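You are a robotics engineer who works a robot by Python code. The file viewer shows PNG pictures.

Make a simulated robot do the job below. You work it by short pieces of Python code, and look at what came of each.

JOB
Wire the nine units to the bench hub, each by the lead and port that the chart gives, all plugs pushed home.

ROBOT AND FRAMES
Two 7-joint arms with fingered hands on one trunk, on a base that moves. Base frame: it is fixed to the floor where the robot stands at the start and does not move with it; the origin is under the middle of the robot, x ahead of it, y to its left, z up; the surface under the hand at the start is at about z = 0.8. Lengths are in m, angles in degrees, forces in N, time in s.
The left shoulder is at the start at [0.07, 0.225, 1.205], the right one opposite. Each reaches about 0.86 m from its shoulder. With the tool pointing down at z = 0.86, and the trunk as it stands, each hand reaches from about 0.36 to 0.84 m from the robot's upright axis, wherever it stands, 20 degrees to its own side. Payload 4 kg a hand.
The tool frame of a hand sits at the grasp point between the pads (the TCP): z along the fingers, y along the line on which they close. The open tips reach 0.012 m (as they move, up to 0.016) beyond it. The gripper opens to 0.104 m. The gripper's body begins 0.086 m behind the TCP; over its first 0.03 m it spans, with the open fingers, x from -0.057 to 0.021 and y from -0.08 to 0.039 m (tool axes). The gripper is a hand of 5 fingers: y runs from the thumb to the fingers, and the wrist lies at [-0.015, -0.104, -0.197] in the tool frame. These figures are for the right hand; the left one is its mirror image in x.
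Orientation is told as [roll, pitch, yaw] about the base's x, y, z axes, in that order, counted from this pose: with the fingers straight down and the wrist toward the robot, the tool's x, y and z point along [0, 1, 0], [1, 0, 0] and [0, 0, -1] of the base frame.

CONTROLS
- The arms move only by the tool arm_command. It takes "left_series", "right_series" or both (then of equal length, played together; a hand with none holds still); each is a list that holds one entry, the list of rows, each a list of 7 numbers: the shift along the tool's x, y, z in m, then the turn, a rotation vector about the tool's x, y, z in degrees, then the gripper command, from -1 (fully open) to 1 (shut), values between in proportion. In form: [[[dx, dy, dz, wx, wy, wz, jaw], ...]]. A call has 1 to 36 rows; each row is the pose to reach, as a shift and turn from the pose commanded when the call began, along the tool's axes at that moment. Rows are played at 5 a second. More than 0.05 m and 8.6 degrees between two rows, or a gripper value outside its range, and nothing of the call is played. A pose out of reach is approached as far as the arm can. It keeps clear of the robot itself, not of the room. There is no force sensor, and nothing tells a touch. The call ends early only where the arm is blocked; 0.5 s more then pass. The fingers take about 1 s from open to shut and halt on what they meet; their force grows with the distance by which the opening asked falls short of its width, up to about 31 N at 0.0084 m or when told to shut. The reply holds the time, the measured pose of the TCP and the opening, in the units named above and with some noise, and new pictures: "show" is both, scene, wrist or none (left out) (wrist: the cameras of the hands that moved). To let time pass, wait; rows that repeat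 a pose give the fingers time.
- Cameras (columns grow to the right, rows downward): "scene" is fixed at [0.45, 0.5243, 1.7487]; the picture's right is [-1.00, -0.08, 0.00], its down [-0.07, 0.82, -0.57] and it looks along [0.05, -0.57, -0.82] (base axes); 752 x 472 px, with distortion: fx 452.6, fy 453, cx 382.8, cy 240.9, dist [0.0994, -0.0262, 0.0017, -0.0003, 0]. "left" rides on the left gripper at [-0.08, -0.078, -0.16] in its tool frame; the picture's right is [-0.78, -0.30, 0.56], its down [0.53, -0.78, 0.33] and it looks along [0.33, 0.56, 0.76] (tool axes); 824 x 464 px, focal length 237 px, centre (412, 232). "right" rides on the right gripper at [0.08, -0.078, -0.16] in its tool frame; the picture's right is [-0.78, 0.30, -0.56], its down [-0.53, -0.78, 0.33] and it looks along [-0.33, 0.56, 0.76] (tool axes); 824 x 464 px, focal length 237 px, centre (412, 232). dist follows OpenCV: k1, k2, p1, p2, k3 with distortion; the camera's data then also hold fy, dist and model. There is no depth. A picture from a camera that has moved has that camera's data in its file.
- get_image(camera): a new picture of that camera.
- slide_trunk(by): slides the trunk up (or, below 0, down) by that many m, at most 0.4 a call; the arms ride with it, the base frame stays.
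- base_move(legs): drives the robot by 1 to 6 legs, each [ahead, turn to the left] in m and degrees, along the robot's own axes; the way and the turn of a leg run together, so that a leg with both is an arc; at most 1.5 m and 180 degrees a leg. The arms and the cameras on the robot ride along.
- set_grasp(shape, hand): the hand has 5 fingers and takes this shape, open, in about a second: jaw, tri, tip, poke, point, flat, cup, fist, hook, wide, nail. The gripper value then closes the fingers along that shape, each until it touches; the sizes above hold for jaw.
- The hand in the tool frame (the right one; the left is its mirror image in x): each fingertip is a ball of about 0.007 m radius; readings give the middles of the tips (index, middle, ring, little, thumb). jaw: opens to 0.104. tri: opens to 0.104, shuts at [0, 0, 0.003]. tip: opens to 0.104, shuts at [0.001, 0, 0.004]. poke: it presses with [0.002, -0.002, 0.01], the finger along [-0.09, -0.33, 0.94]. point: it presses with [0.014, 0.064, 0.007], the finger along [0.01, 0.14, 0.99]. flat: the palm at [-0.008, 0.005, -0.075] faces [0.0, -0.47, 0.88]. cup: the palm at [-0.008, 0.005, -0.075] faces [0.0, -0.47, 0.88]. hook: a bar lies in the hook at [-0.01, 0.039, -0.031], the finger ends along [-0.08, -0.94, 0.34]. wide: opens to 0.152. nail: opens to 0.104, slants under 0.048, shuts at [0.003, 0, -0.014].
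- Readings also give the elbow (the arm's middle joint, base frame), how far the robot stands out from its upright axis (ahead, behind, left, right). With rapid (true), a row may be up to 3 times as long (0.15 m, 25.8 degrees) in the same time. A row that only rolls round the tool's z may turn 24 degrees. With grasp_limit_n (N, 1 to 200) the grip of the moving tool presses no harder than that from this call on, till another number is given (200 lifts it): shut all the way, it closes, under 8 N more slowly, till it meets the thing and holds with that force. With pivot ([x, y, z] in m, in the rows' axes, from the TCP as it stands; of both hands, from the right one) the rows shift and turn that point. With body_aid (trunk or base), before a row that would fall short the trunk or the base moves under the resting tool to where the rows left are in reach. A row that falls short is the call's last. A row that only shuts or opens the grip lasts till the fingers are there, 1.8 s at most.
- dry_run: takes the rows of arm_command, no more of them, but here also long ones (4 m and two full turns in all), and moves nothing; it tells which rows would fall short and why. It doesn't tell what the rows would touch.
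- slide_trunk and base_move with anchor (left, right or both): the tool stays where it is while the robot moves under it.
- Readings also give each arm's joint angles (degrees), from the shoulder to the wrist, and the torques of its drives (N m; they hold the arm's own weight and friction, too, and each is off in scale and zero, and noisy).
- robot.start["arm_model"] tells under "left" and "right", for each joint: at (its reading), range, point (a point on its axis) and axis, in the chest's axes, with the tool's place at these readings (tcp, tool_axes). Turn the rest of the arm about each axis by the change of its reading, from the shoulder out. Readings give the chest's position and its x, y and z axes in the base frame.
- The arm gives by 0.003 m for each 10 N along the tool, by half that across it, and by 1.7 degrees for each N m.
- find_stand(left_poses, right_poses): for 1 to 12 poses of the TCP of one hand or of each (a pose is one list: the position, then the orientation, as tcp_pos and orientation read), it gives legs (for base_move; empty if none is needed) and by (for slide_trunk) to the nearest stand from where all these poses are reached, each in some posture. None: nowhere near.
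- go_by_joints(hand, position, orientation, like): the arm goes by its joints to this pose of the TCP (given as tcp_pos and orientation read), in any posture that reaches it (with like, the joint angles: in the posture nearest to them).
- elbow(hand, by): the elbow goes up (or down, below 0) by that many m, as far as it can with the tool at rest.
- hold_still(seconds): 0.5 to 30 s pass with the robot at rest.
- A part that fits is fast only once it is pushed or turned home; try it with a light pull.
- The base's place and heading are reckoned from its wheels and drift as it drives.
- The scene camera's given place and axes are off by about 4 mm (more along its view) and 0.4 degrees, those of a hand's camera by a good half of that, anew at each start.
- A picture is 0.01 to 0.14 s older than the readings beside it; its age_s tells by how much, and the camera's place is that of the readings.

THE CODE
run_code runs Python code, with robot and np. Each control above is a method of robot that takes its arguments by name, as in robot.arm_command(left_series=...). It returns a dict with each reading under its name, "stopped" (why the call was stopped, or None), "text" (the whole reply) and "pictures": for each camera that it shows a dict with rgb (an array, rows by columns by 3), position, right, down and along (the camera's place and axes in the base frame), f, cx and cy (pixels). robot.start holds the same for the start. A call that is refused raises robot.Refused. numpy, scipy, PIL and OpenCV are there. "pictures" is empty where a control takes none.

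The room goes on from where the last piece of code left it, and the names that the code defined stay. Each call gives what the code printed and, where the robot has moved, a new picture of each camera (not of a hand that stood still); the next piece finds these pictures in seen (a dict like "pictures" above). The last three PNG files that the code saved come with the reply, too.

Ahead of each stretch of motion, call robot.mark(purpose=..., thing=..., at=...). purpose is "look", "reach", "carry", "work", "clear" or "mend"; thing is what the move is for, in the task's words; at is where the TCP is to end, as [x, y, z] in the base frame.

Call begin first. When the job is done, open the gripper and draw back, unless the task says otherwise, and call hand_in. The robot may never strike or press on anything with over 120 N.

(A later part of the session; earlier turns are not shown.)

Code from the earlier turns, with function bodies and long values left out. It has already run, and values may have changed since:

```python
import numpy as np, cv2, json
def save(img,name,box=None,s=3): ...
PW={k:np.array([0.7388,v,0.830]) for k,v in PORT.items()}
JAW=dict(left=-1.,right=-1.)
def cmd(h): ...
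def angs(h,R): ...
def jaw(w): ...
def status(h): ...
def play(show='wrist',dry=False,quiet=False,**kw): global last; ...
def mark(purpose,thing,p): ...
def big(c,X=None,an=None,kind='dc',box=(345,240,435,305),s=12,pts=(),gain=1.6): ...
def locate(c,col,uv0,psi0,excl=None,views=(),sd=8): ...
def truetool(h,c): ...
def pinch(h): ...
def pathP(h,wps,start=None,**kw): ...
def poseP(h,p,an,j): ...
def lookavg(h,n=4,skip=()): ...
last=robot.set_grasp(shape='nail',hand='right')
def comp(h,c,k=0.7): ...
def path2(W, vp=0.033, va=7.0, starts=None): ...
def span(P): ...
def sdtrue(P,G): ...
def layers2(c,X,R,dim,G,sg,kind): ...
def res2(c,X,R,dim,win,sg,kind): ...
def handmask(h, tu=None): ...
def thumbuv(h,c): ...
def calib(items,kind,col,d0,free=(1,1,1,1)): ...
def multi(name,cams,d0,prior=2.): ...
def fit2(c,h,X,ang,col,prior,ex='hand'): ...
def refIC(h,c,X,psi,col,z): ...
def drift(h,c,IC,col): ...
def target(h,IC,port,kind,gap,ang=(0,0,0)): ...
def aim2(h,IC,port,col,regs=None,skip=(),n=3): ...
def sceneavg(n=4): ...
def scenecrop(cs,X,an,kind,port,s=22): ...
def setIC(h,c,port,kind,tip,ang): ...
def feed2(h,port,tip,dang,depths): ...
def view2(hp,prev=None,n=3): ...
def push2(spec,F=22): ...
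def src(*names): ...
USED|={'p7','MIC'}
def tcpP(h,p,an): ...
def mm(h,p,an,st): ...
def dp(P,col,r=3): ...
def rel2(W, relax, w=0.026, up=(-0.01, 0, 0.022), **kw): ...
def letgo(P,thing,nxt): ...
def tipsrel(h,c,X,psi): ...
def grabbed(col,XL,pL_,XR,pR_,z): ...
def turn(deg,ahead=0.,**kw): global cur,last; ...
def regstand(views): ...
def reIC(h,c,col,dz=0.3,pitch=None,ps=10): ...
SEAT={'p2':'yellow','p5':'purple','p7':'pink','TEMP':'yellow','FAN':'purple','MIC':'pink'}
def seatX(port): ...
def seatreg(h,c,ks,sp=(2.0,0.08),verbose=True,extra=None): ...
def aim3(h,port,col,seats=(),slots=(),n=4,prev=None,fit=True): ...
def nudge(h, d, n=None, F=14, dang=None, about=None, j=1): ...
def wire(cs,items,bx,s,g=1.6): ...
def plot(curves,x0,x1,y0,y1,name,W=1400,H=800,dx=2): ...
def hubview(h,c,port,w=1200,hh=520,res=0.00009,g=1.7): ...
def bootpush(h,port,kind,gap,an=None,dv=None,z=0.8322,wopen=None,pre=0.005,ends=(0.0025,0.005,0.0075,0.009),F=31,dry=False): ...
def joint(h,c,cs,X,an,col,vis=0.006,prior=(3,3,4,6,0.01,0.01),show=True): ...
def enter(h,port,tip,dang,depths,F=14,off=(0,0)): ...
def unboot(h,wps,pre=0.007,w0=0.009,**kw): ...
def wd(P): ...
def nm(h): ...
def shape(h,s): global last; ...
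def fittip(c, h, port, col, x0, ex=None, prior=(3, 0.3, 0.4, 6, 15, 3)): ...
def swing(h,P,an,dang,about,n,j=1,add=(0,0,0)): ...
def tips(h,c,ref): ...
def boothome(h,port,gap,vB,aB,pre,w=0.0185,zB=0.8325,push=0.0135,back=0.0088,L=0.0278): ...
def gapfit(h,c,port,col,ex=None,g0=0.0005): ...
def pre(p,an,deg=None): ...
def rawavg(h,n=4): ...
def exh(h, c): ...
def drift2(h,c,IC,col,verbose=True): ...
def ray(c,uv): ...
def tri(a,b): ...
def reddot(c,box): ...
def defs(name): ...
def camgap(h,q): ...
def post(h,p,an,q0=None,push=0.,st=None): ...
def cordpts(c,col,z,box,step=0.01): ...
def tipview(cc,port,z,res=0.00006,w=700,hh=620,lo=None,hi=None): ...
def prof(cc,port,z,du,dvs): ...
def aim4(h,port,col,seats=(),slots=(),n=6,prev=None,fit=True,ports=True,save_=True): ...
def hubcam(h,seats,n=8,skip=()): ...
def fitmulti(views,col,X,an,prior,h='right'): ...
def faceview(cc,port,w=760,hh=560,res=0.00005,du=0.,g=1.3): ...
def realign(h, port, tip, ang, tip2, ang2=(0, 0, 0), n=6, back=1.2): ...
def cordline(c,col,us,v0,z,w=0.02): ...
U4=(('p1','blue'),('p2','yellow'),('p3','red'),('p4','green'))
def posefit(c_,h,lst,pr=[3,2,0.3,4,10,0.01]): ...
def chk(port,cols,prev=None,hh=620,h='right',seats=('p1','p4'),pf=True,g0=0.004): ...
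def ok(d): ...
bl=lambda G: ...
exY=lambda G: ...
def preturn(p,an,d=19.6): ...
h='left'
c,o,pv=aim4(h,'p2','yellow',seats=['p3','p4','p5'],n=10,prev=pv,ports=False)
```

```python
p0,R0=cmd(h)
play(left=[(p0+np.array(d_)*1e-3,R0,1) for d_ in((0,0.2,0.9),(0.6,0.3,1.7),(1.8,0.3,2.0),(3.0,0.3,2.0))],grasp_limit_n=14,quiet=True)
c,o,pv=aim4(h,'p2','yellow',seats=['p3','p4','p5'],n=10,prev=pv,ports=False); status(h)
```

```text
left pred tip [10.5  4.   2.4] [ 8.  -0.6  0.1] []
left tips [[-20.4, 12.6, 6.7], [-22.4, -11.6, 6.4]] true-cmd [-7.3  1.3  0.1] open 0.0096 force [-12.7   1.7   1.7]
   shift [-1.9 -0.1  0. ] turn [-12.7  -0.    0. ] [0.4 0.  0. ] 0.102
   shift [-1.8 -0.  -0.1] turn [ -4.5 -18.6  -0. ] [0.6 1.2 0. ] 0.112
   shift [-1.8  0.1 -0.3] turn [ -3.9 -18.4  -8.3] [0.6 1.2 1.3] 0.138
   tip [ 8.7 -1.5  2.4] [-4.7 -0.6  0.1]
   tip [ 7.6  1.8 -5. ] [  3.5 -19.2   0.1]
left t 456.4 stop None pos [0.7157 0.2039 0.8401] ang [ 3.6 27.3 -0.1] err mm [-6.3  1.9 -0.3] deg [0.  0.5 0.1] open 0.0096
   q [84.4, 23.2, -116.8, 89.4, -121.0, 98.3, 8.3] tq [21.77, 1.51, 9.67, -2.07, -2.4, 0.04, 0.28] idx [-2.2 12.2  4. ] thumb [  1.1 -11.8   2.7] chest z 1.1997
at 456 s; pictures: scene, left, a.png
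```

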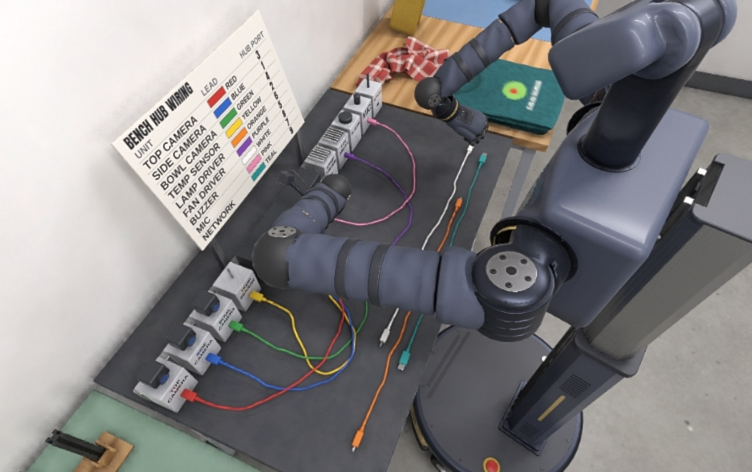

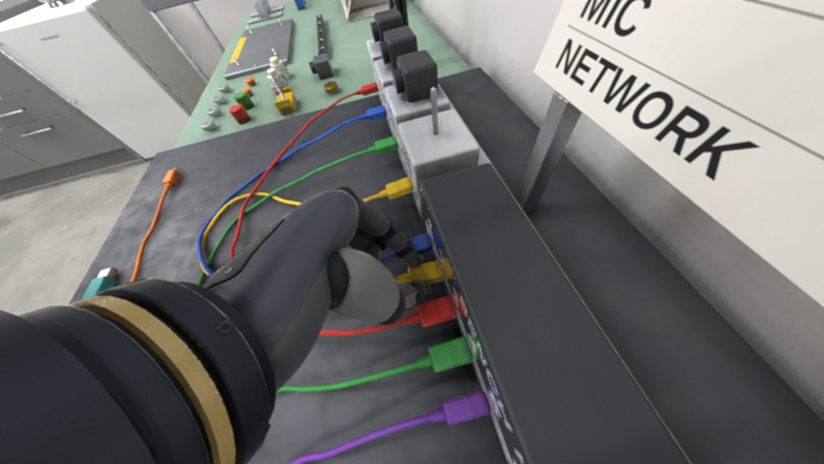

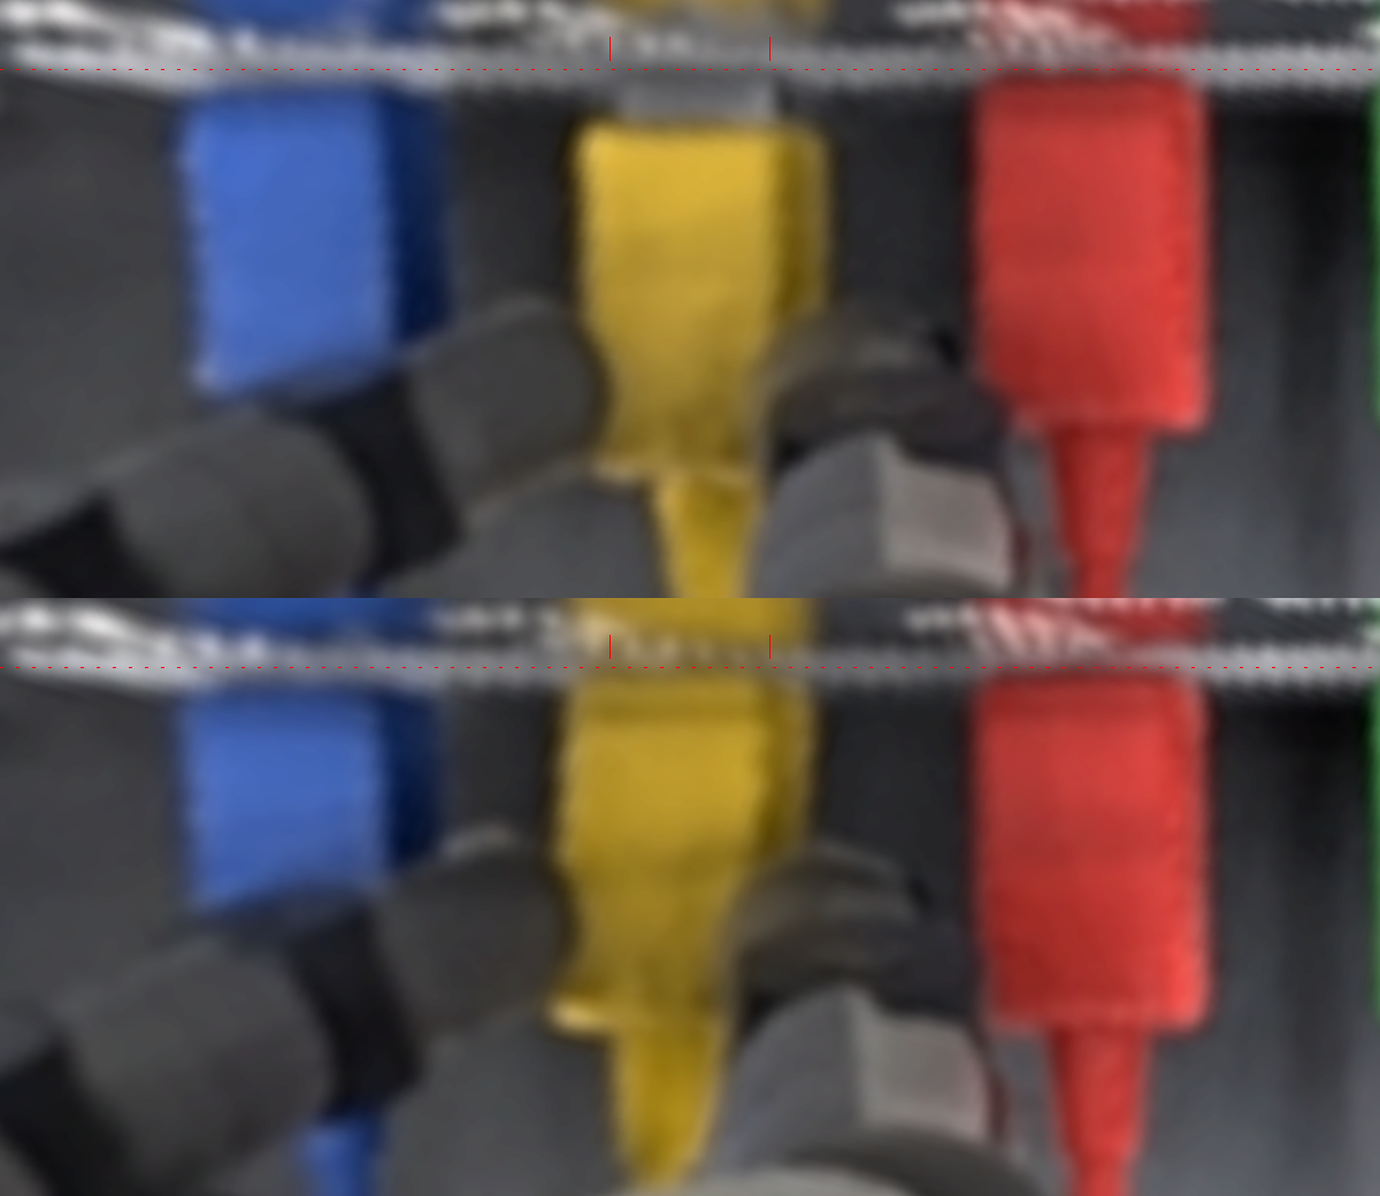

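```python
p0,R0=cmd(h)
play(left=[(p0+np.array(d_)*1e-3,R0,1) for d_ in((0.3,-0.7,-1.0),(0.8,-1.2,-1.8),(-2.5,-1.0,-1.8),(-6.0,-0.6,-1.8),(-8.0,-0.4,-1.8))],grasp_limit_n=14,quiet=True)
c,pv=chk('p2',U4,None,h=h,seats=('p3','p4','p5'),pf=False,g0=0.0005); status(h)
```

```text
left tips [[-23.6, 11.3, 3.9], [-20.9, -14.5, 6.4]] true-cmd [-0.9  0.5  0.1] open 0.0105 force [0.1 0.1 1.2]
   p1 gap 0.57 v -0.4 yaw 1.8 0.084
   p2 gap -0.08 v -0.5 yaw 3.1 0.116
   p3 gap 0.23 v -0.0 yaw 0.7 0.141
   p4 gap 0.41 v 0.1 yaw 0.6 0.06
left t 457.9 stop None pos [0.7133 0.2025 0.838 ] ang [ 3.5 27.7 -0.2] err mm [-0.7  0.9 -0.6] deg [-0.   0.1  0. ] open 0.0105
   q [84.2, 23.3, -116.9, 90.2, -121.5, 98.5, 9.3] tq [17.82, 1.68, 7.13, 2.22, -0.3, 0.81, -0.06] idx [-0.2 12.3  4.1] thumb [ -2.4 -13.7   2.5] chest z 1.1994
at 458 s; pictures: scene, a.png
```

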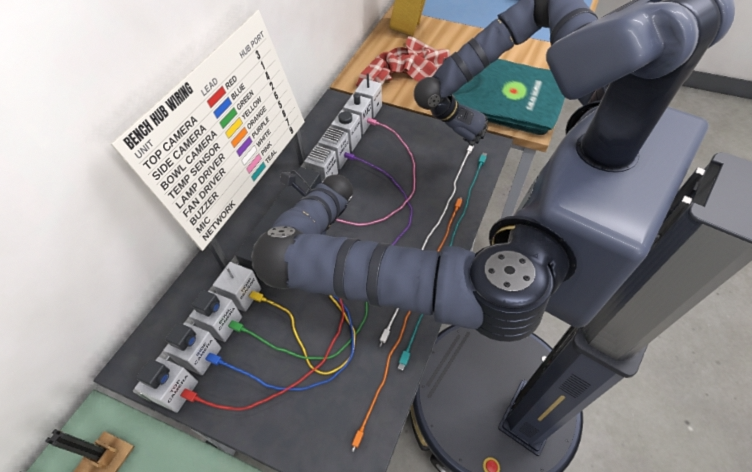

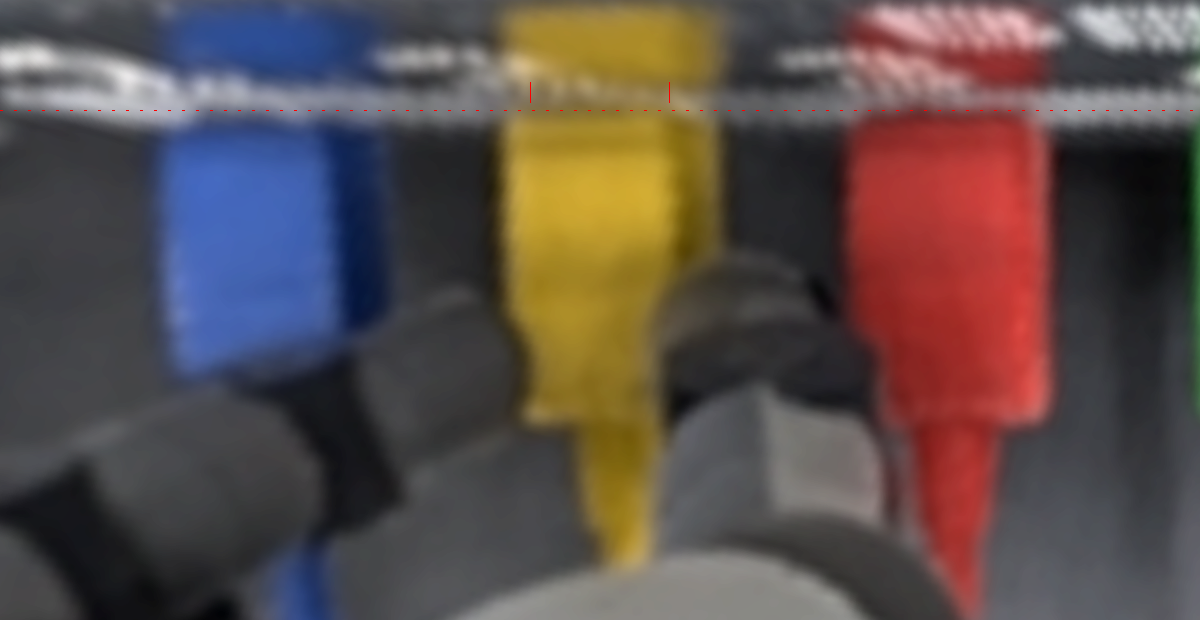

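```python
USED.add('p2'); SEAT['p2']='yellow'
p0=pinch(h); a0=np.array(angs(h,cmd(h)[1])); w=jaw(0.0175)
s1=poseP(h,p0+[0,0.0005,0],a0,w)
S=[s1]+pathP(h,[(p0+[-0.002,0.0008,0.012],a0,w),(p0+[-0.015,0.008,0.028],a0,w),((0.672,0.228,0.868),(6,27,0),jaw(0.02))],start=s1,vp=0.014)
d=play(left=S,dry=True)
if ok(d):
    mark('clear','yellow lead',S[-1][0]); play(left=S,grasp_limit_n=12,quiet=True)
    c,pv=chk('p2',U4+(('p5','purple'),('TEMP','yellow'),('BOWL','green')),None,h=h,seats=('p2','p3','p4','p5'),pf=False,g0=0.0005)
```

```text
8 rows: every row is in reach
left fingertips at the last pose, as now bent (base frame): [[0.711, 0.016, 0.866], [0.673, 0.01, 0.918], [0.655, 0.012, 0.917], [0.642, 0.014, 0.916], [0.707, -0.009, 0.868]]
left tips [[-71.8, 41.6, 36.5], [-68.9, 7.3, 37.4]] true-cmd [-2.5  0.8  0.6] open 0.0193 force [0.4 0.  0.6]
   p1 gap 1.43 v 0.0 yaw 2.8 0.043
   p2 gap 0.4 v 0.2 yaw 1.7 0.045
   p3 gap 0.55 v -0.8 yaw 4.2 0.045
   p4 gap 0.32 v 0.2 yaw 0.0 0.053
   p5 gap 0.14 v 0.0 yaw -1.6 0.056
   TEMP gap 1.14 v -0.1 yaw 3.8 0.048
   BOWL gap 0.71 v 1.6 yaw 0.8 0.047
at 461 s; pictures: scene, left, a.png
```

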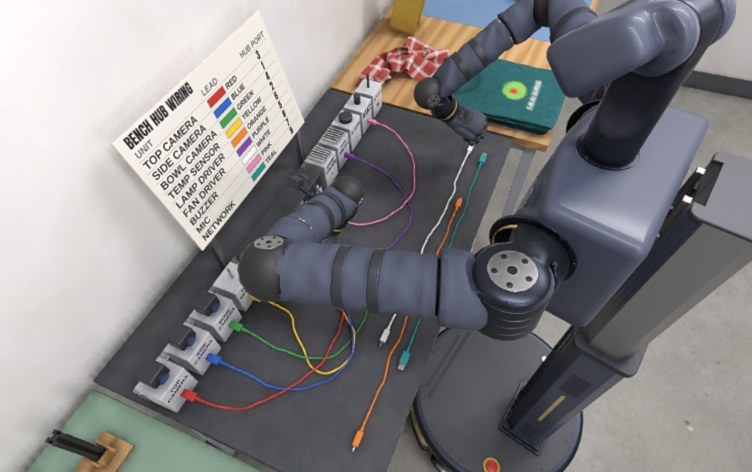

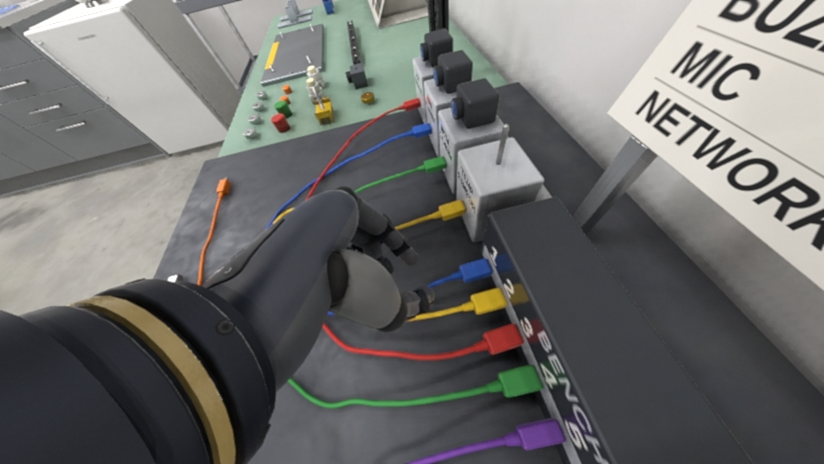

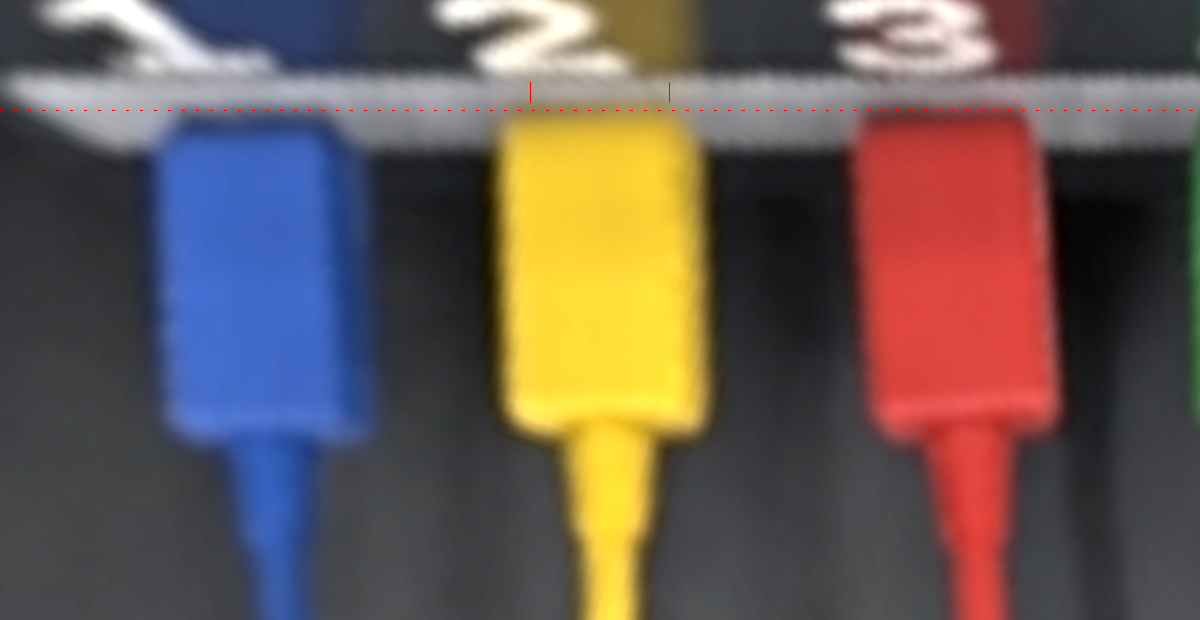

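```python
aP=(3,28,0); w=jaw(0.019); gP=PW['p1']+np.array([-0.0245+0.0012,-0.0009,0.0032])
S=pathP(h,[(gP+[-0.010,0,0.022],aP,w),(gP+[-0.002,0,0.008],aP,w),(gP,aP,w)],vp=0.012)
d=play(left=S,dry=True)
if ok(d):
    mark('reach','blue lead plug at hub port 1',S[-1][0]); play(left=S,grasp_limit_n=12,quiet=True); TQ0=last
    c,pv=chk('p1',U4+(('TEMP','yellow'),('BOWL','green')),pv,h=h,seats=('p3','p4','p5'),pf=False,g0=0.001); status(h)
```

```text
7 rows: every row is in reach
left fingertips at the last pose, as now bent (base frame): [[0.755, 0.012, 0.832], [0.718, 0.001, 0.874], [0.701, 0.002, 0.873], [0.687, 0.005, 0.874], [0.745, -0.021, 0.833]]
Traceback (most recent call last):
  File "code128", line 9, in fit2
    x,sd=gn(rs,x,n=7,eps=0.02,rob=1.0)
         ~~^^^^^^^^^^^^^^^^^^^^^^^^^^^
  File "code19", line 5, in gn
    r0=rs(x); J=np.array([(rs(x+eps*np.eye(len(x))[i])-r0)/eps for i in range(len(x))]).T
  File "code128", line 8, in <lambda>
    rs=lambda x:np.r_[res2(c,*f(x),dim,w,SGC[h],kind)/0.1,x/prior]
                      ~~~~^^^^^^^^^^^^^^^^^^^^^^^^^^^
  File "code126", line 16, in res2
    G,f=win; M=layers2(c,X,R,dim,G,sg,kind); Pn=np.array([[0.7,-1,0,0,0,0,0],[0.8,0,-1,0,0,0,0],[0,0,0,0,1,0,0],[0,0,0,0,0.7,-1.5,0],[0,0,0,0,0,0,3]])*0.3
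    ^^^
TypeError: cannot unpack non-iterable NoneType object
at 462 s; pictures: scene, left
```

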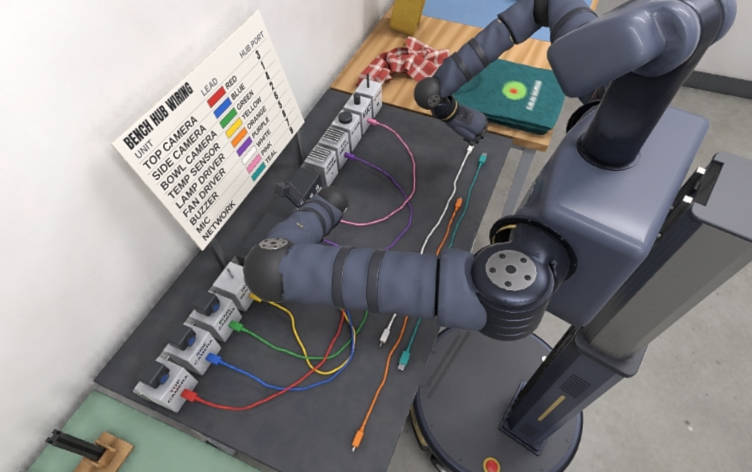

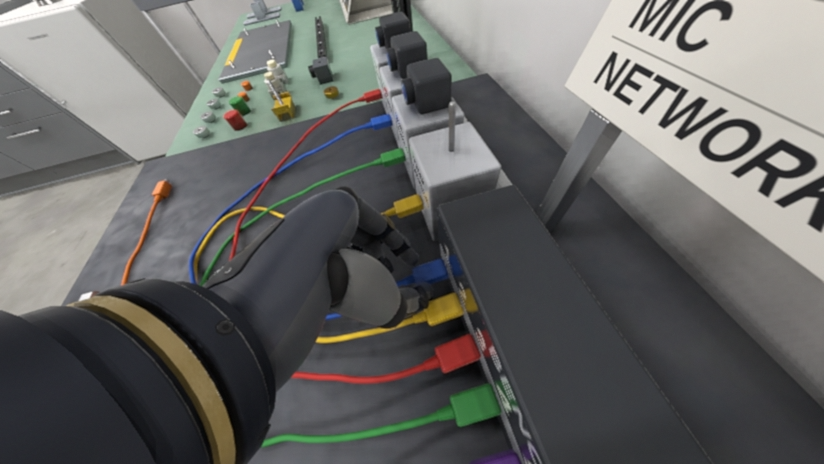

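```python
c,pv2=chk('p1',U4+(('TEMP','yellow'),('BOWL','green'),('SIDE','blue'),('TOP','red')),pv,h=h,seats=('p2','p3','p4'),pf=False,g0=0.001); status(h)
```

```text
left tips [[-26.9, 16.6, 5.7], [-24.8, -14.5, 6.9]] true-cmd [-1.3  1.4  3.4] open 0.0171 force [0. 0. 0.]
   p1 gap 1.5 v 1.1 yaw 2.2 0.068
   p2 gap 0.38 v 0.2 yaw 2.9 0.137
   p3 gap 0.44 v -0.5 yaw 4.7 0.052
   p4 gap 0.17 v 0.2 yaw -0.0 0.055
   TEMP gap 0.71 v 1.8 yaw 5.4 0.053
   BOWL gap 0.54 v 4.5 yaw 2.1 0.057
   SIDE gap 0.21 v 7.4 yaw 0.0 0.062
   TOP gap -0.32 v 6.5 yaw 4.4 0.058
left t 462.4 stop None pos [0.7099 0.2333 0.8375] ang [ 3.2 27.8 -0.3] err mm [-1.5  0.1  1. ] deg [-0.3  0.2  0.2] open 0.0171
   q [84.9, 27.9, -119.0, 94.1, -123.5, 96.8, 9.5] tq [16.09, 0.33, 7.76, 2.64, -0.49, 0.31, -0.16] idx [-0.3 16.2  3.6] thumb [ -1.2 -14.9   2.8] chest z 1.203
at 462 s; pictures: a.png
```

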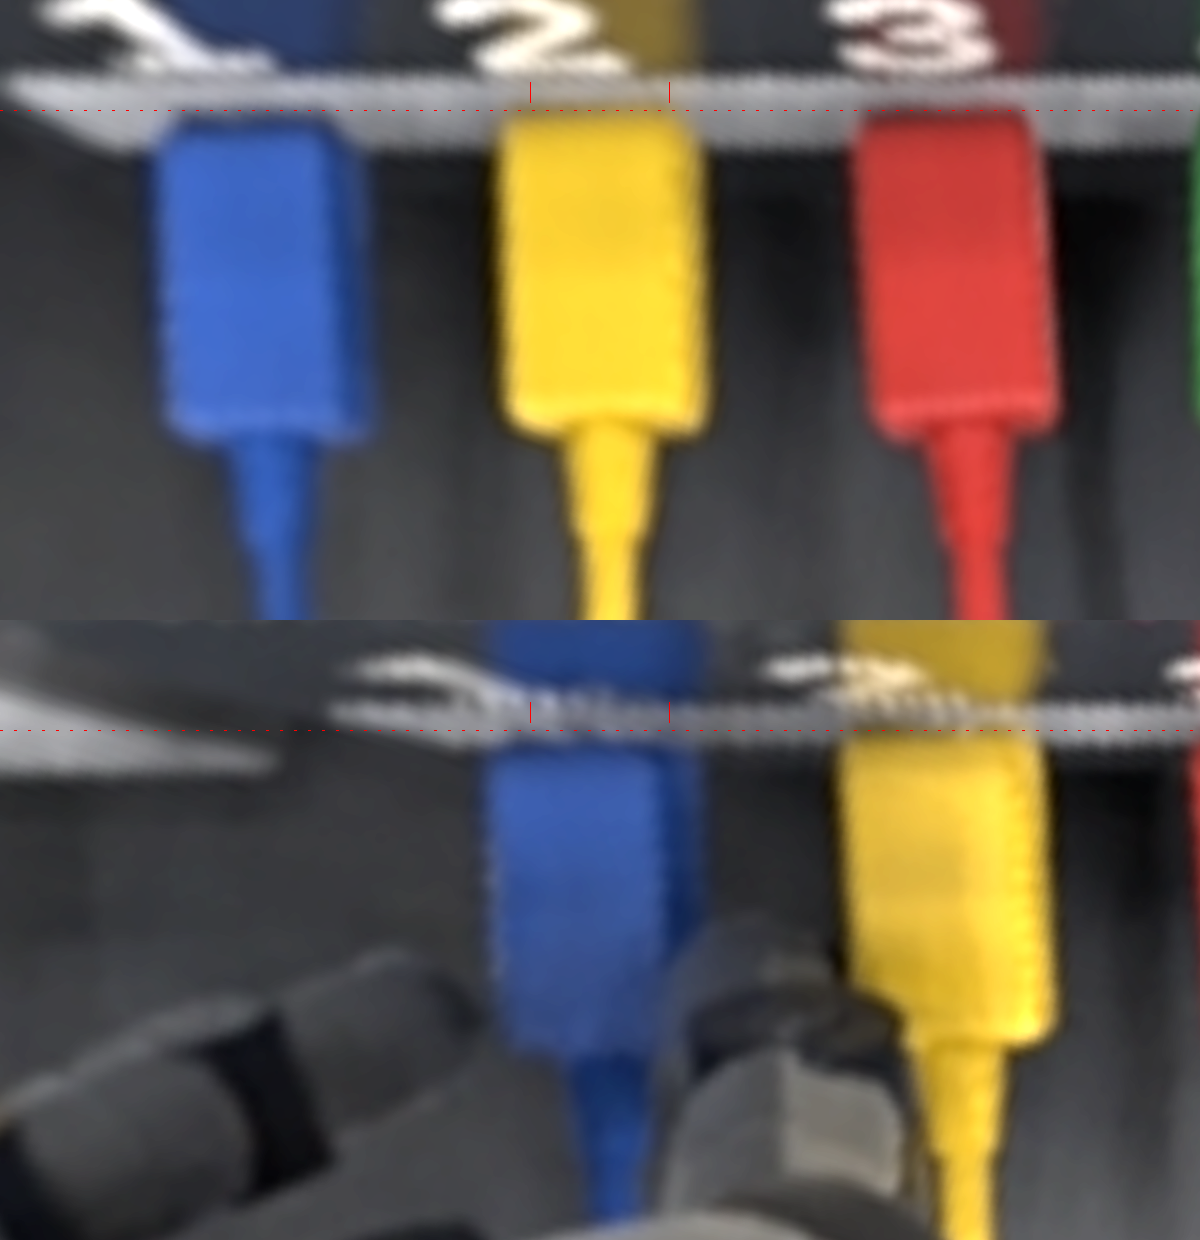

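```python
p0=pinch(h); mark('work','blue lead plug at hub port 1',p0+[0.002,0,0])
S=[poseP(h,p0+np.array(d_)*1e-3,aP,j_) for d_,j_ in(((0,0.3,-1.0),jaw(0.015)),((0,0.3,-1.0),1),((2.5,0.7,-0.8),1),((5.5,0.7,-0.6),1),((8.0,0.7,-0.6),1))]
play(left=S,grasp_limit_n=12,quiet=True)
def chk2(h,port,cols,prev=None,hh=620):
    # registers on the arm's own reading; only the shift along u and v comes from the seated plugs
    c_=rawavg(h,8); e_=exh(h,c_); tips(h,c_,PW[port])
    for pt,cl_ in cols:
        try: gapfit(h,c_,pt,cl_,e_)
        except Exception: print('  ',pt,'not seen')
    pv_=hubview(h,c_,port,hh=hh); save(pv_ if prev is None else np.vstack([prev,pv_]),'a.png',s=1.0); return c_,pv_
c,pv3=chk2(h,'p1',U4+(('TEMP','yellow'),('BOWL','green')),pv2); status(h)
```

```text
left tips [[-23.0, 14.6, 0.0], [-23.9, -12.8, 0.4]] true-cmd [-5.2  0.5 -1.3] open 0.0149 force [-8.4 -1.8 -0.7]
   p1 gap 0.65 v -0.0 yaw -0.1 0.069
   p2 gap -0.48 v -0.9 yaw 2.5 0.121
   p3 gap -0.45 v -1.3 yaw 4.7 0.055
   p4 gap -0.75 v -0.0 yaw -0.0 0.057
   TEMP gap -0.16 v -1.3 yaw 4.3 0.062
   BOWL gap -0.38 v 0.0 yaw 2.5 0.057
left t 463.9 stop None pos [0.7137 0.233  0.835 ] ang [ 3.2 27.4  0.1] err mm [-5.7 -0.8 -0.9] deg [0.1 0.6 0.2] open 0.0149
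   q [84.7, 27.6, -119.0, 92.8, -123.3, 96.2, 8.4] tq [19.71, 2.4, 8.8, -0.57, -1.82, 0.39, 0.19] idx [ 0.1 14.4  3.8] thumb [  1.9 -12.9   2.4] chest z 1.2012
at 464 s; pictures: scene, a.png
```

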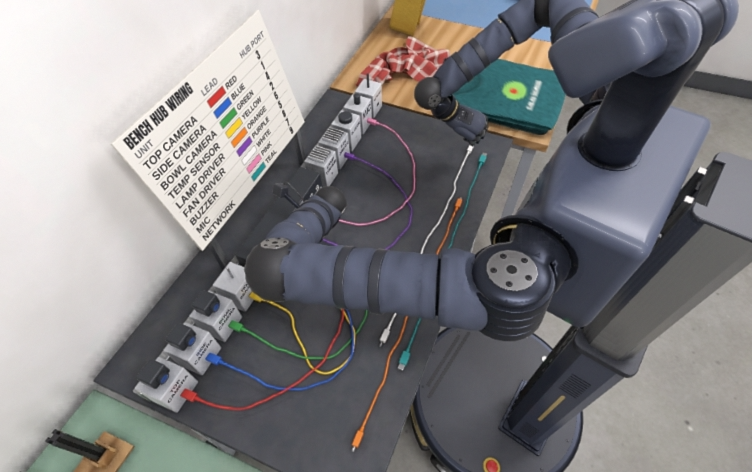

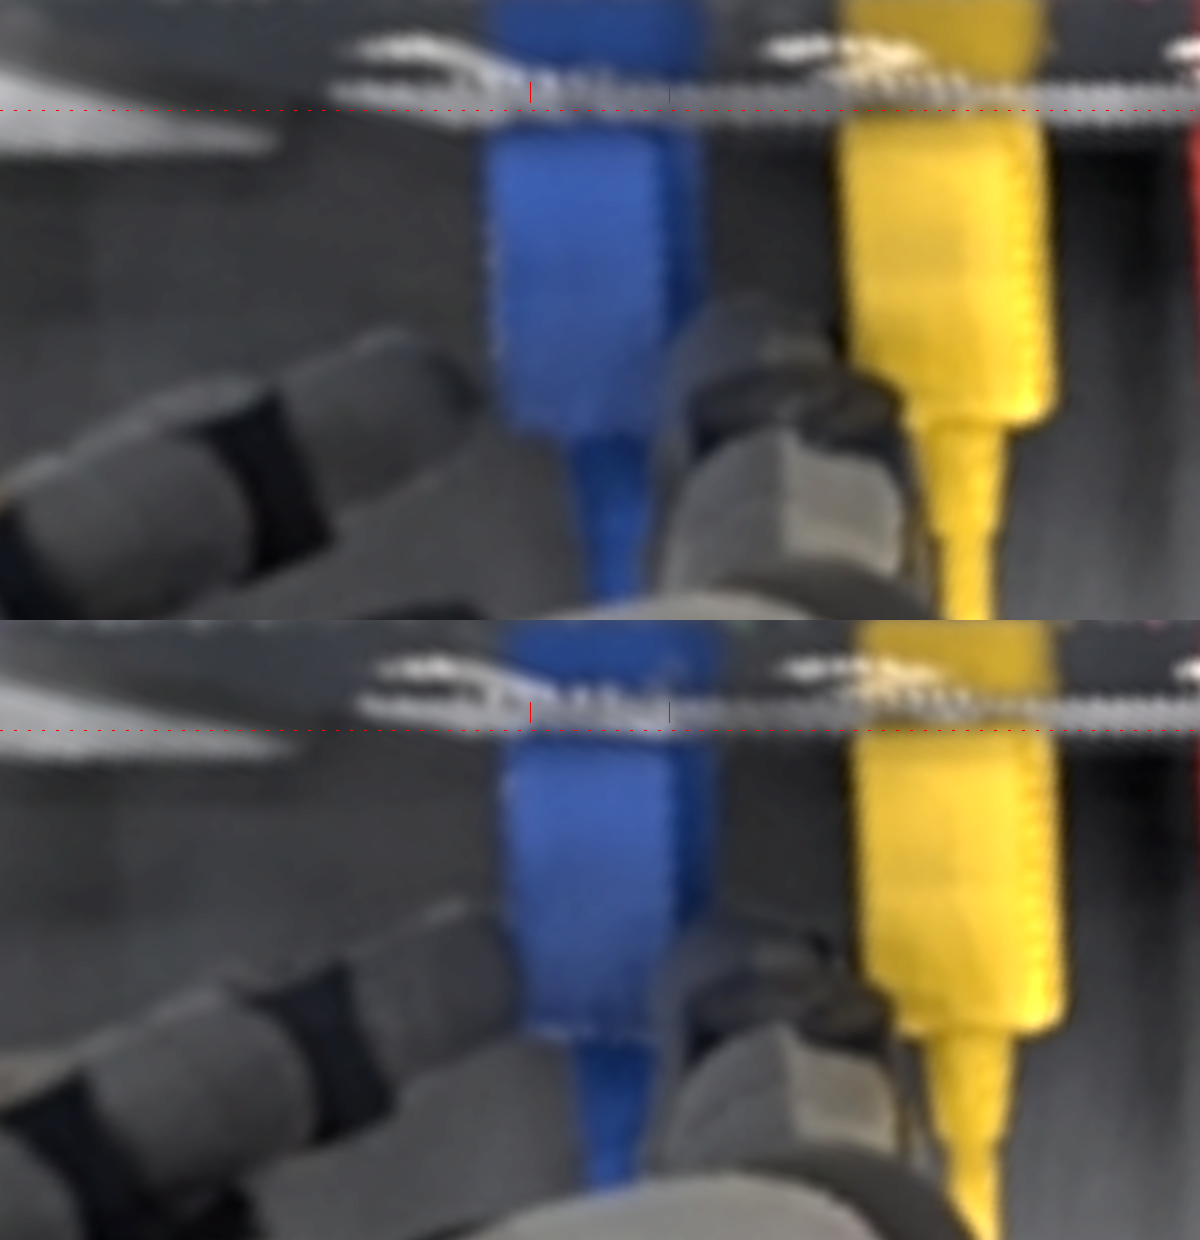

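```python
p0=pinch(h)
S=[poseP(h,p0+np.array(d_)*1e-3,aP,1) for d_ in((0.5,0,0.8),(2.2,0,1.4),(4.0,0,1.5))]
play(left=S,grasp_limit_n=17,quiet=True)
c,pv4=chk2(h,'p1',U4+(('TEMP','yellow'),('BOWL','green')),pv3); status(h)
```

```text
left tips [[-22.0, 13.4, 3.7], [-23.0, -10.5, 3.4]] true-cmd [-8.   0.4  0.1] open 0.0149 force [-15.4  -3.2   1.9]
   p1 gap 0.15 v 1.1 yaw -2.1 0.075
   p2 gap 0.09 v -0.9 yaw 3.1 0.099
   p3 gap -0.09 v -1.3 yaw 4.6 0.053
   p4 gap -0.31 v -0.3 yaw -0.1 0.053
   TEMP gap 0.3 v -0.7 yaw 4.9 0.059
   BOWL gap 0.12 v 0.9 yaw 2.5 0.056
left t 464.9 stop None pos [0.7155 0.2341 0.8366] ang [ 3.3 27.3  0.1] err mm [-7.9  0.2 -0.8] deg [0.1 0.7 0.3] open 0.0149
   q [84.8, 27.6, -118.9, 92.3, -123.0, 96.1, 7.8] tq [21.39, 2.18, 8.61, -3.44, -2.69, 0.18, 0.27] idx [-0.1 13.3  3.1] thumb [  2.1 -10.5   2.3] chest z 1.2013
at 465 s; pictures: scene, a.png
```

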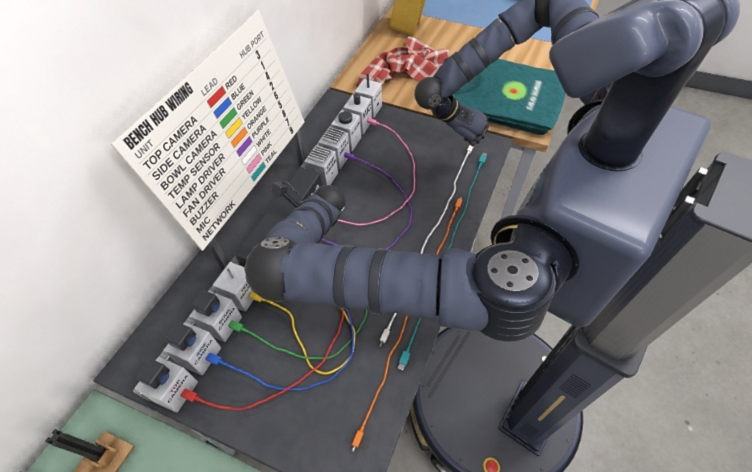

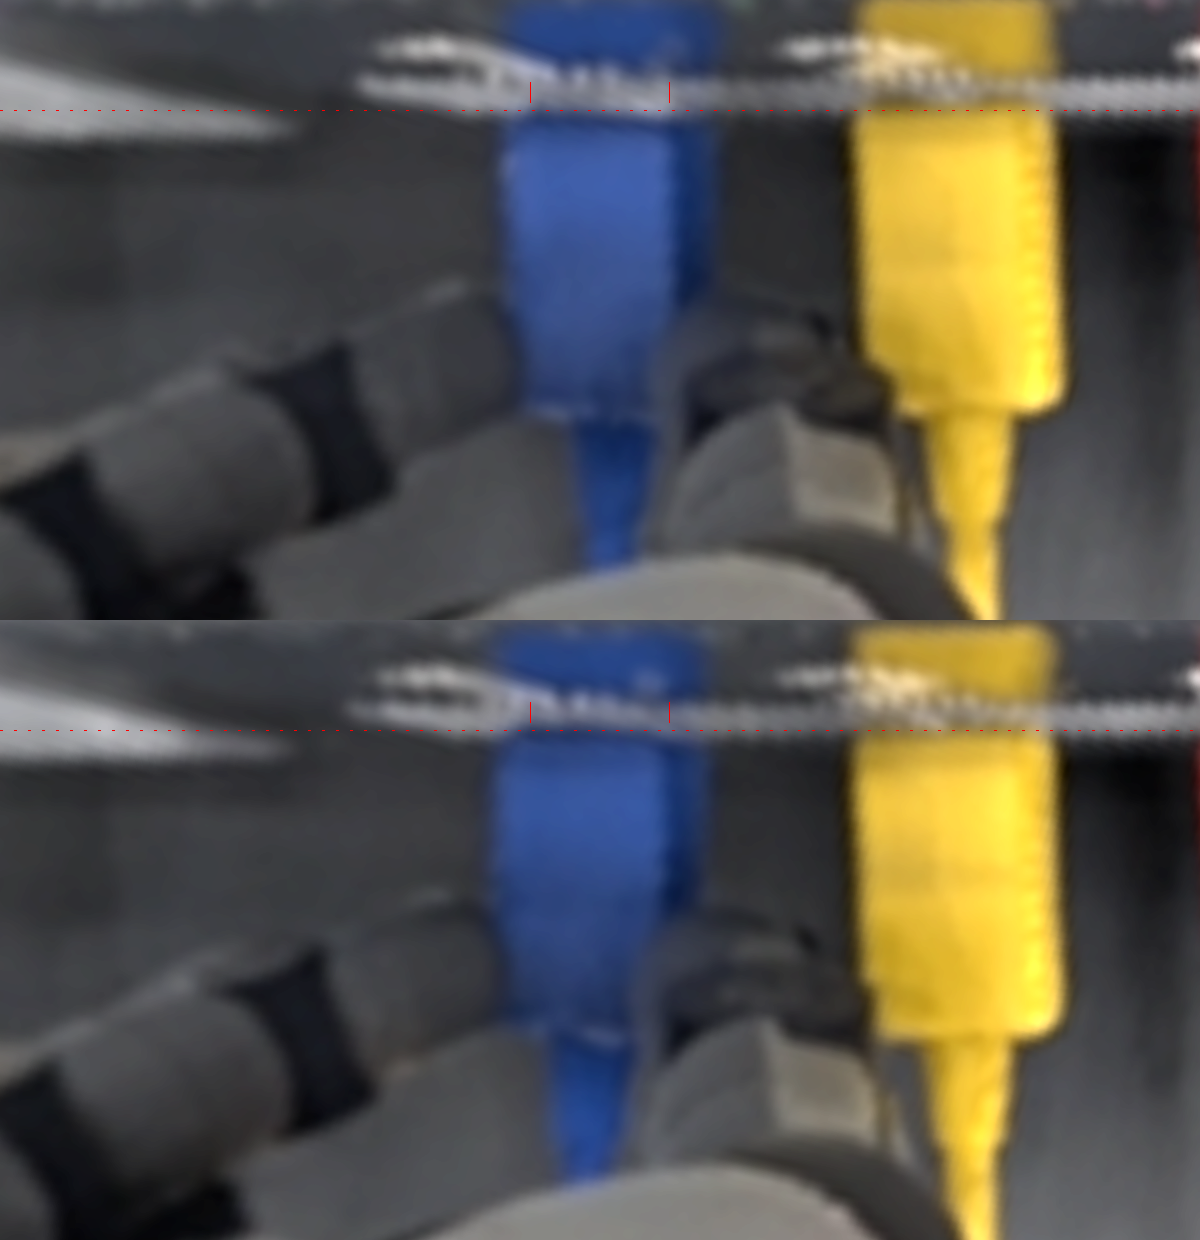

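```python
qL=last['left_joint angles']; qR=last['right_joint angles']
for nme,p,an in(('whiteL',(0.422,0.267,0.808),(90,28,0)),('orangeL',(0.388,0.478,0.808),(90,28,0)),('tealL',(0.363,0.297,0.808),(92,28,0)),('p8',(0.70,0.017,0.832),(2,28,0)),('p6',(0.70,0.079,0.832),(2,28,0)),('p9',(0.71,-0.014,0.832),(2,28,0))):
    print(nme,post('left',p,an,q0=qL,push=0.3))
for nme,p,an in(('whiteR',(0.422,-0.35,0.808),(-90,28,0)),('orangeR',(0.389,-0.138,0.808),(-90,28,0)),('tealR',(0.377,-0.318,0.808),(-88,28,0)),('BUZZ',(0.70,-0.25,0.832),(-2,28,0)),('LAMP',(0.70,-0.0935,0.832),(-2,28,0)),('NET',(0.71,-0.406,0.832),(-2,28,0))):
    print(nme,post('right',p,an,q0=qR,push=0.3))
p0=pinch('left'); w=jaw(0.0185)
A=[poseP('left',p0+np.array(d_)*1e-3,aP,j_) for d_,j_ in(((-4,-0.3,-0.5),1),((-8.2,-0.3,-0.5),1),((-8.2,0.3,-0.3),w))]
SL=pathP('left',[(p0+[-0.011,0.001,0.014],aP,w),(p0+[-0.045,0.005,0.040],(8,28,0),w),((0.54,0.255,0.885),(45,28,0),jaw(0.022)),((0.44,0.262,0.862),(84,28,0),jaw(0.022)),((0.422,0.262,0.838),(90,28,0),jaw(0.022))],start=A[-1],vp=0.033)
print(len(SL)); d=play(left=A+SL,dry=True)
```

```text
whiteL ([76, 36, -116, 110, -76, 89, 93], np.float64(0.0), 'marg', 26.3, 'camgap', 0.046, 'elbow z', np.float64(1.126))
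orangeL ([68, 75, -113, 121, -97, 95, 71], np.float64(0.0001), 'marg', 19.6, 'camgap', 0.054, 'elbow z', np.float64(1.156))
tealL ([70, 44, -115, 121, -83, 87, 101], np.float64(0.0), 'marg', 23.0, 'camgap', 0.051, 'elbow z', np.float64(1.11))
p8 ([81, -9, -118, 59, -112, 99, 6], np.float64(0.0001), 'marg', 14.4, 'camgap', 0.105, 'elbow z', np.float64(1.141))
p6 ([85, 1, -121, 74, -110, 97, 11], np.float64(0.0001), 'marg', 18.0, 'camgap', 0.104, 'elbow z', np.float64(1.162))
p9 ([77, -15, -113, 46, -117, 100, -1], np.float64(0.0002), 'marg', 8.4, 'camgap', 0.105, 'elbow z', np.float64(1.121))
whiteR ([84, 44, -123, 95, -91, 98, 51], np.float64(0.0), 'marg', 17.3, 'camgap', 0.075, 'elbow z', np.float64(1.165))
orangeR ([81, 18, -122, 102, -76, 93, 81], np.float64(0.0), 'marg', 22.5, 'camgap', 0.046, 'elbow z', np.float64(1.143))
tealR ([83, 46, -124, 107, -93, 97, 60], np.float64(0.0), 'marg', 17.6, 'camgap', 0.064, 'elbow z', np.float64(1.161))
BUZZ ([84, 27, -118, 85, -136, 80, -14], np.float64(0.0), 'marg', 27.6, 'camgap', 0.105, 'elbow z', np.float64(1.16))
LAMP ([83, 6, -118, 79, -128, 89, -5], np.float64(0.0), 'marg', 25.6, 'camgap', 0.105, 'elbow z', np.float64(1.154))
NET ([82, 41, -114, 75, -139, 65, -30], np.float64(0.0001), 'marg', 24.7, 'camgap', 0.105, 'elbow z', np.float64(1.156))
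16
19 rows: every row is in reach
left fingertips at the last pose, as now bent (base frame): [[0.469, 0.117, 0.838], [0.474, 0.078, 0.889], [0.47, 0.06, 0.886], [0.466, 0.048, 0.885], [0.492, 0.107, 0.838]]
at 465 s; pictures: scene
```

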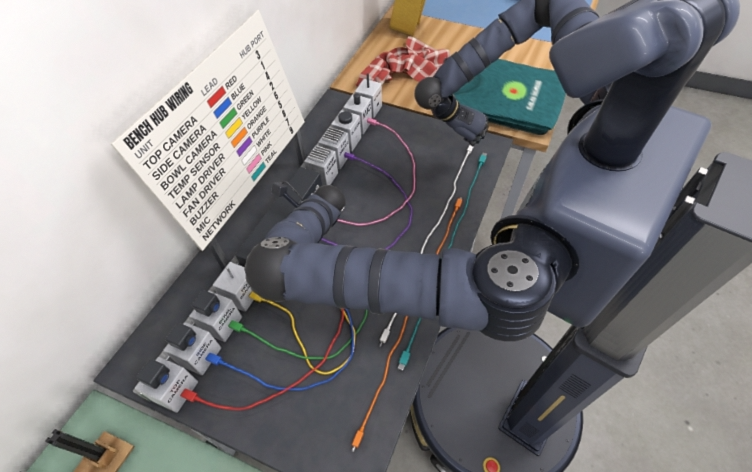

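```python
for a_ in(18,24,28,34,40):
    print(a_,post('left',(0.422,0.267,0.808),(90,a_,0),q0=qL),post('left',(0.422,0.267,0.808),(90,a_,0),q0=qL,push=0.3)[3:],'| R',post('right',(0.389,-0.138,0.808),(-90,a_,0),q0=qR)[2:])
for ps in(80,85): print(ps,post('left',(0.422,0.267,0.808),(ps,28,0),q0=qL))
```

```text
18 ([62, 46, -96, 114, -84, 95, 88], np.float64(0.0002), 'marg', 19.9, 'camgap', 0.038, 'elbow z', np.float64(1.085)) (29.3, 'camgap', 0.053, 'elbow z', np.float64(1.126)) | R ('marg', 26.1, 'camgap', 0.058, 'elbow z', np.float64(1.147))
24 ([62, 42, -97, 112, -84, 99, 92], np.float64(0.0002), 'marg', 16.1, 'camgap', 0.03, 'elbow z', np.float64(1.076)) (27.5, 'camgap', 0.049, 'elbow z', np.float64(1.126)) | R ('marg', 23.4, 'camgap', 0.05, 'elbow z', np.float64(1.142))
28 ([61, 40, -98, 110, -84, 101, 95], np.float64(0.0002), 'marg', 13.8, 'camgap', 0.026, 'elbow z', np.float64(1.072)) (26.3, 'camgap', 0.046, 'elbow z', np.float64(1.126)) | R ('marg', 21.4, 'camgap', 0.044, 'elbow z', np.float64(1.139))
34 ([61, 36, -99, 106, -83, 105, 99], np.float64(0.0002), 'marg', 10.4, 'camgap', 0.021, 'elbow z', np.float64(1.064)) (24.4, 'camgap', 0.043, 'elbow z', np.float64(1.124)) | R ('marg', 18.4, 'camgap', 0.037, 'elbow z', np.float64(1.132))
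40 ([61, 33, -100, 103, -83, 108, 103], np.float64(0.0002), 'marg', 7.2, 'camgap', 0.02, 'elbow z', np.float64(1.057)) (22.4, 'camgap', 0.04, 'elbow z', np.float64(1.121)) | R ('marg', 15.4, 'camgap', 0.029, 'elbow z', np.float64(1.124))
80 ([62, 37, -100, 112, -87, 104, 92], np.float64(0.0), 'marg', 10.7, 'camgap', 0.021, 'elbow z', np.float64(1.07))
85 ([62, 38, -99, 111, -86, 103, 94], np.float64(0.0001), 'marg', 12.2, 'camgap', 0.023, 'elbow z', np.float64(1.071))
at 465 s; pictures: none, as the robot has not moved
```

```python
w2=jaw(0.022)
SL=pathP('left',[(p0+[-0.011,0.001,0.014],aP,w),(p0+[-0.045,0.005,0.040],(8,28,0),w),((0.54,0.255,0.885),(45,25,0),w2),((0.44,0.262,0.862),(84,22,0),w2),((0.422,0.260,0.838),(90,22,0),w2)],start=A[-1],vp=0.033)
SR=pathP('right',[((0.423,-0.345,0.838),(-89.5,26,0.5),w2)],vp=0.012); SR=[(*cmd('right'),JAW['right'])]*(len(SL)-len(SR))+SR
mark('clear','blue lead',p0+[-0.045,0.005,0.040]); play(left=A,grasp_limit_n=14,quiet=True,show='none')
d=play(left=SL,right=SR,dry=True)
if ok(d):
    mark('reach','white lead',(0.422,0.266,0.808)); play(left=SL,right=SR,grasp_limit_n=14); TQ0=last
    print(camgap('left',np.array(last['left_joint angles'])),last['left_elbow'])
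    cL=lookavg('left',6); cR=lookavg('right',6)
    XL,aL=locate(cL,'white',(0.4218,0.2755),90,excl=exh('left',cL)); XR,aR=locate(cR,'white',(0.422,-0.3591),-89,excl=exh('right',cR))
    for h_,c_ in(('left',cL),('right',cR)): print(h_,'true-cmd',np.round((truetool(h_,c_)[0]-cmd(h_)[0])*1e3,1))
    save(np.hstack([big(cL,XL,aL,'au',box=(370,230,490,340),s=6,gain=1.0),big(cR,XR,aR,'au',box=(334,230,454,340),s=6,gain=1.0)]),'a.png',s=1)
```

```text
16 rows: every row is in reach
left fingertips at the last pose, as now bent (base frame): [[0.468, 0.117, 0.837], [0.475, 0.081, 0.892], [0.471, 0.063, 0.892], [0.467, 0.051, 0.892], [0.494, 0.104, 0.838]]
right fingertips at the last pose, as now bent (base frame): [[0.276, -0.454, 0.836], [0.305, -0.432, 0.878], [0.314, -0.416, 0.879], [0.319, -0.403, 0.879], [0.312, -0.464, 0.837]]
left t 469.8 stop None pos [0.4228 0.2569 0.8413] ang [90.1 22.1  0.1] err mm [0.8 0.1 0.8] deg [0.1 0.1 0.1] open 0.0224
   q [82.2, 39.5, -117.2, 115.6, -72.3, 84.9, 90.8] tq [14.28, 2.58, 7.15, 4.66, 0.35, 0.67, -0.12] idx [-1.4 17.6  4.4] thumb [ -0.2 -18.4   3.3] chest z 1.2035
right t 469.8 stop None pos [ 0.4221 -0.3422  0.8402] ang [-89.4  26.1   0.4] err mm [-0.9 -0.5 -0.1] deg [-0.1  0.1  0.1] open 0.0238
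   q [90.8, 45.7, -126.7, 100.2, -87.1, 97.2, 50.7] tq [13.16, -0.31, 7.54, 0.9, 0.28, 0.63, -0.03] idx [ 0.1 17.8  3.6] thumb [  0.1 -19.3   3. ] chest z 1.2035
0.052 [0.6412, 0.258, 1.1594]
pnp ['orangeL', 'tealL'] drop [] [-0.35 -0.2  -0.06  0.01 -0.01  0.01] [0.31 0.29 0.38] 0.03
white [0.4214 0.2764 0.8065] 90.3 [0.08 0.05 0.35] 0.133
white [ 0.4225 -0.3557  0.8065] -91.9 [0.08 0.06 0.36] 0.129
left true-cmd [-1.8  0.2  0.5]
right true-cmd [-2.2 -0.9  0.2]
at 470 s; pictures: scene, right, left, a.png
```

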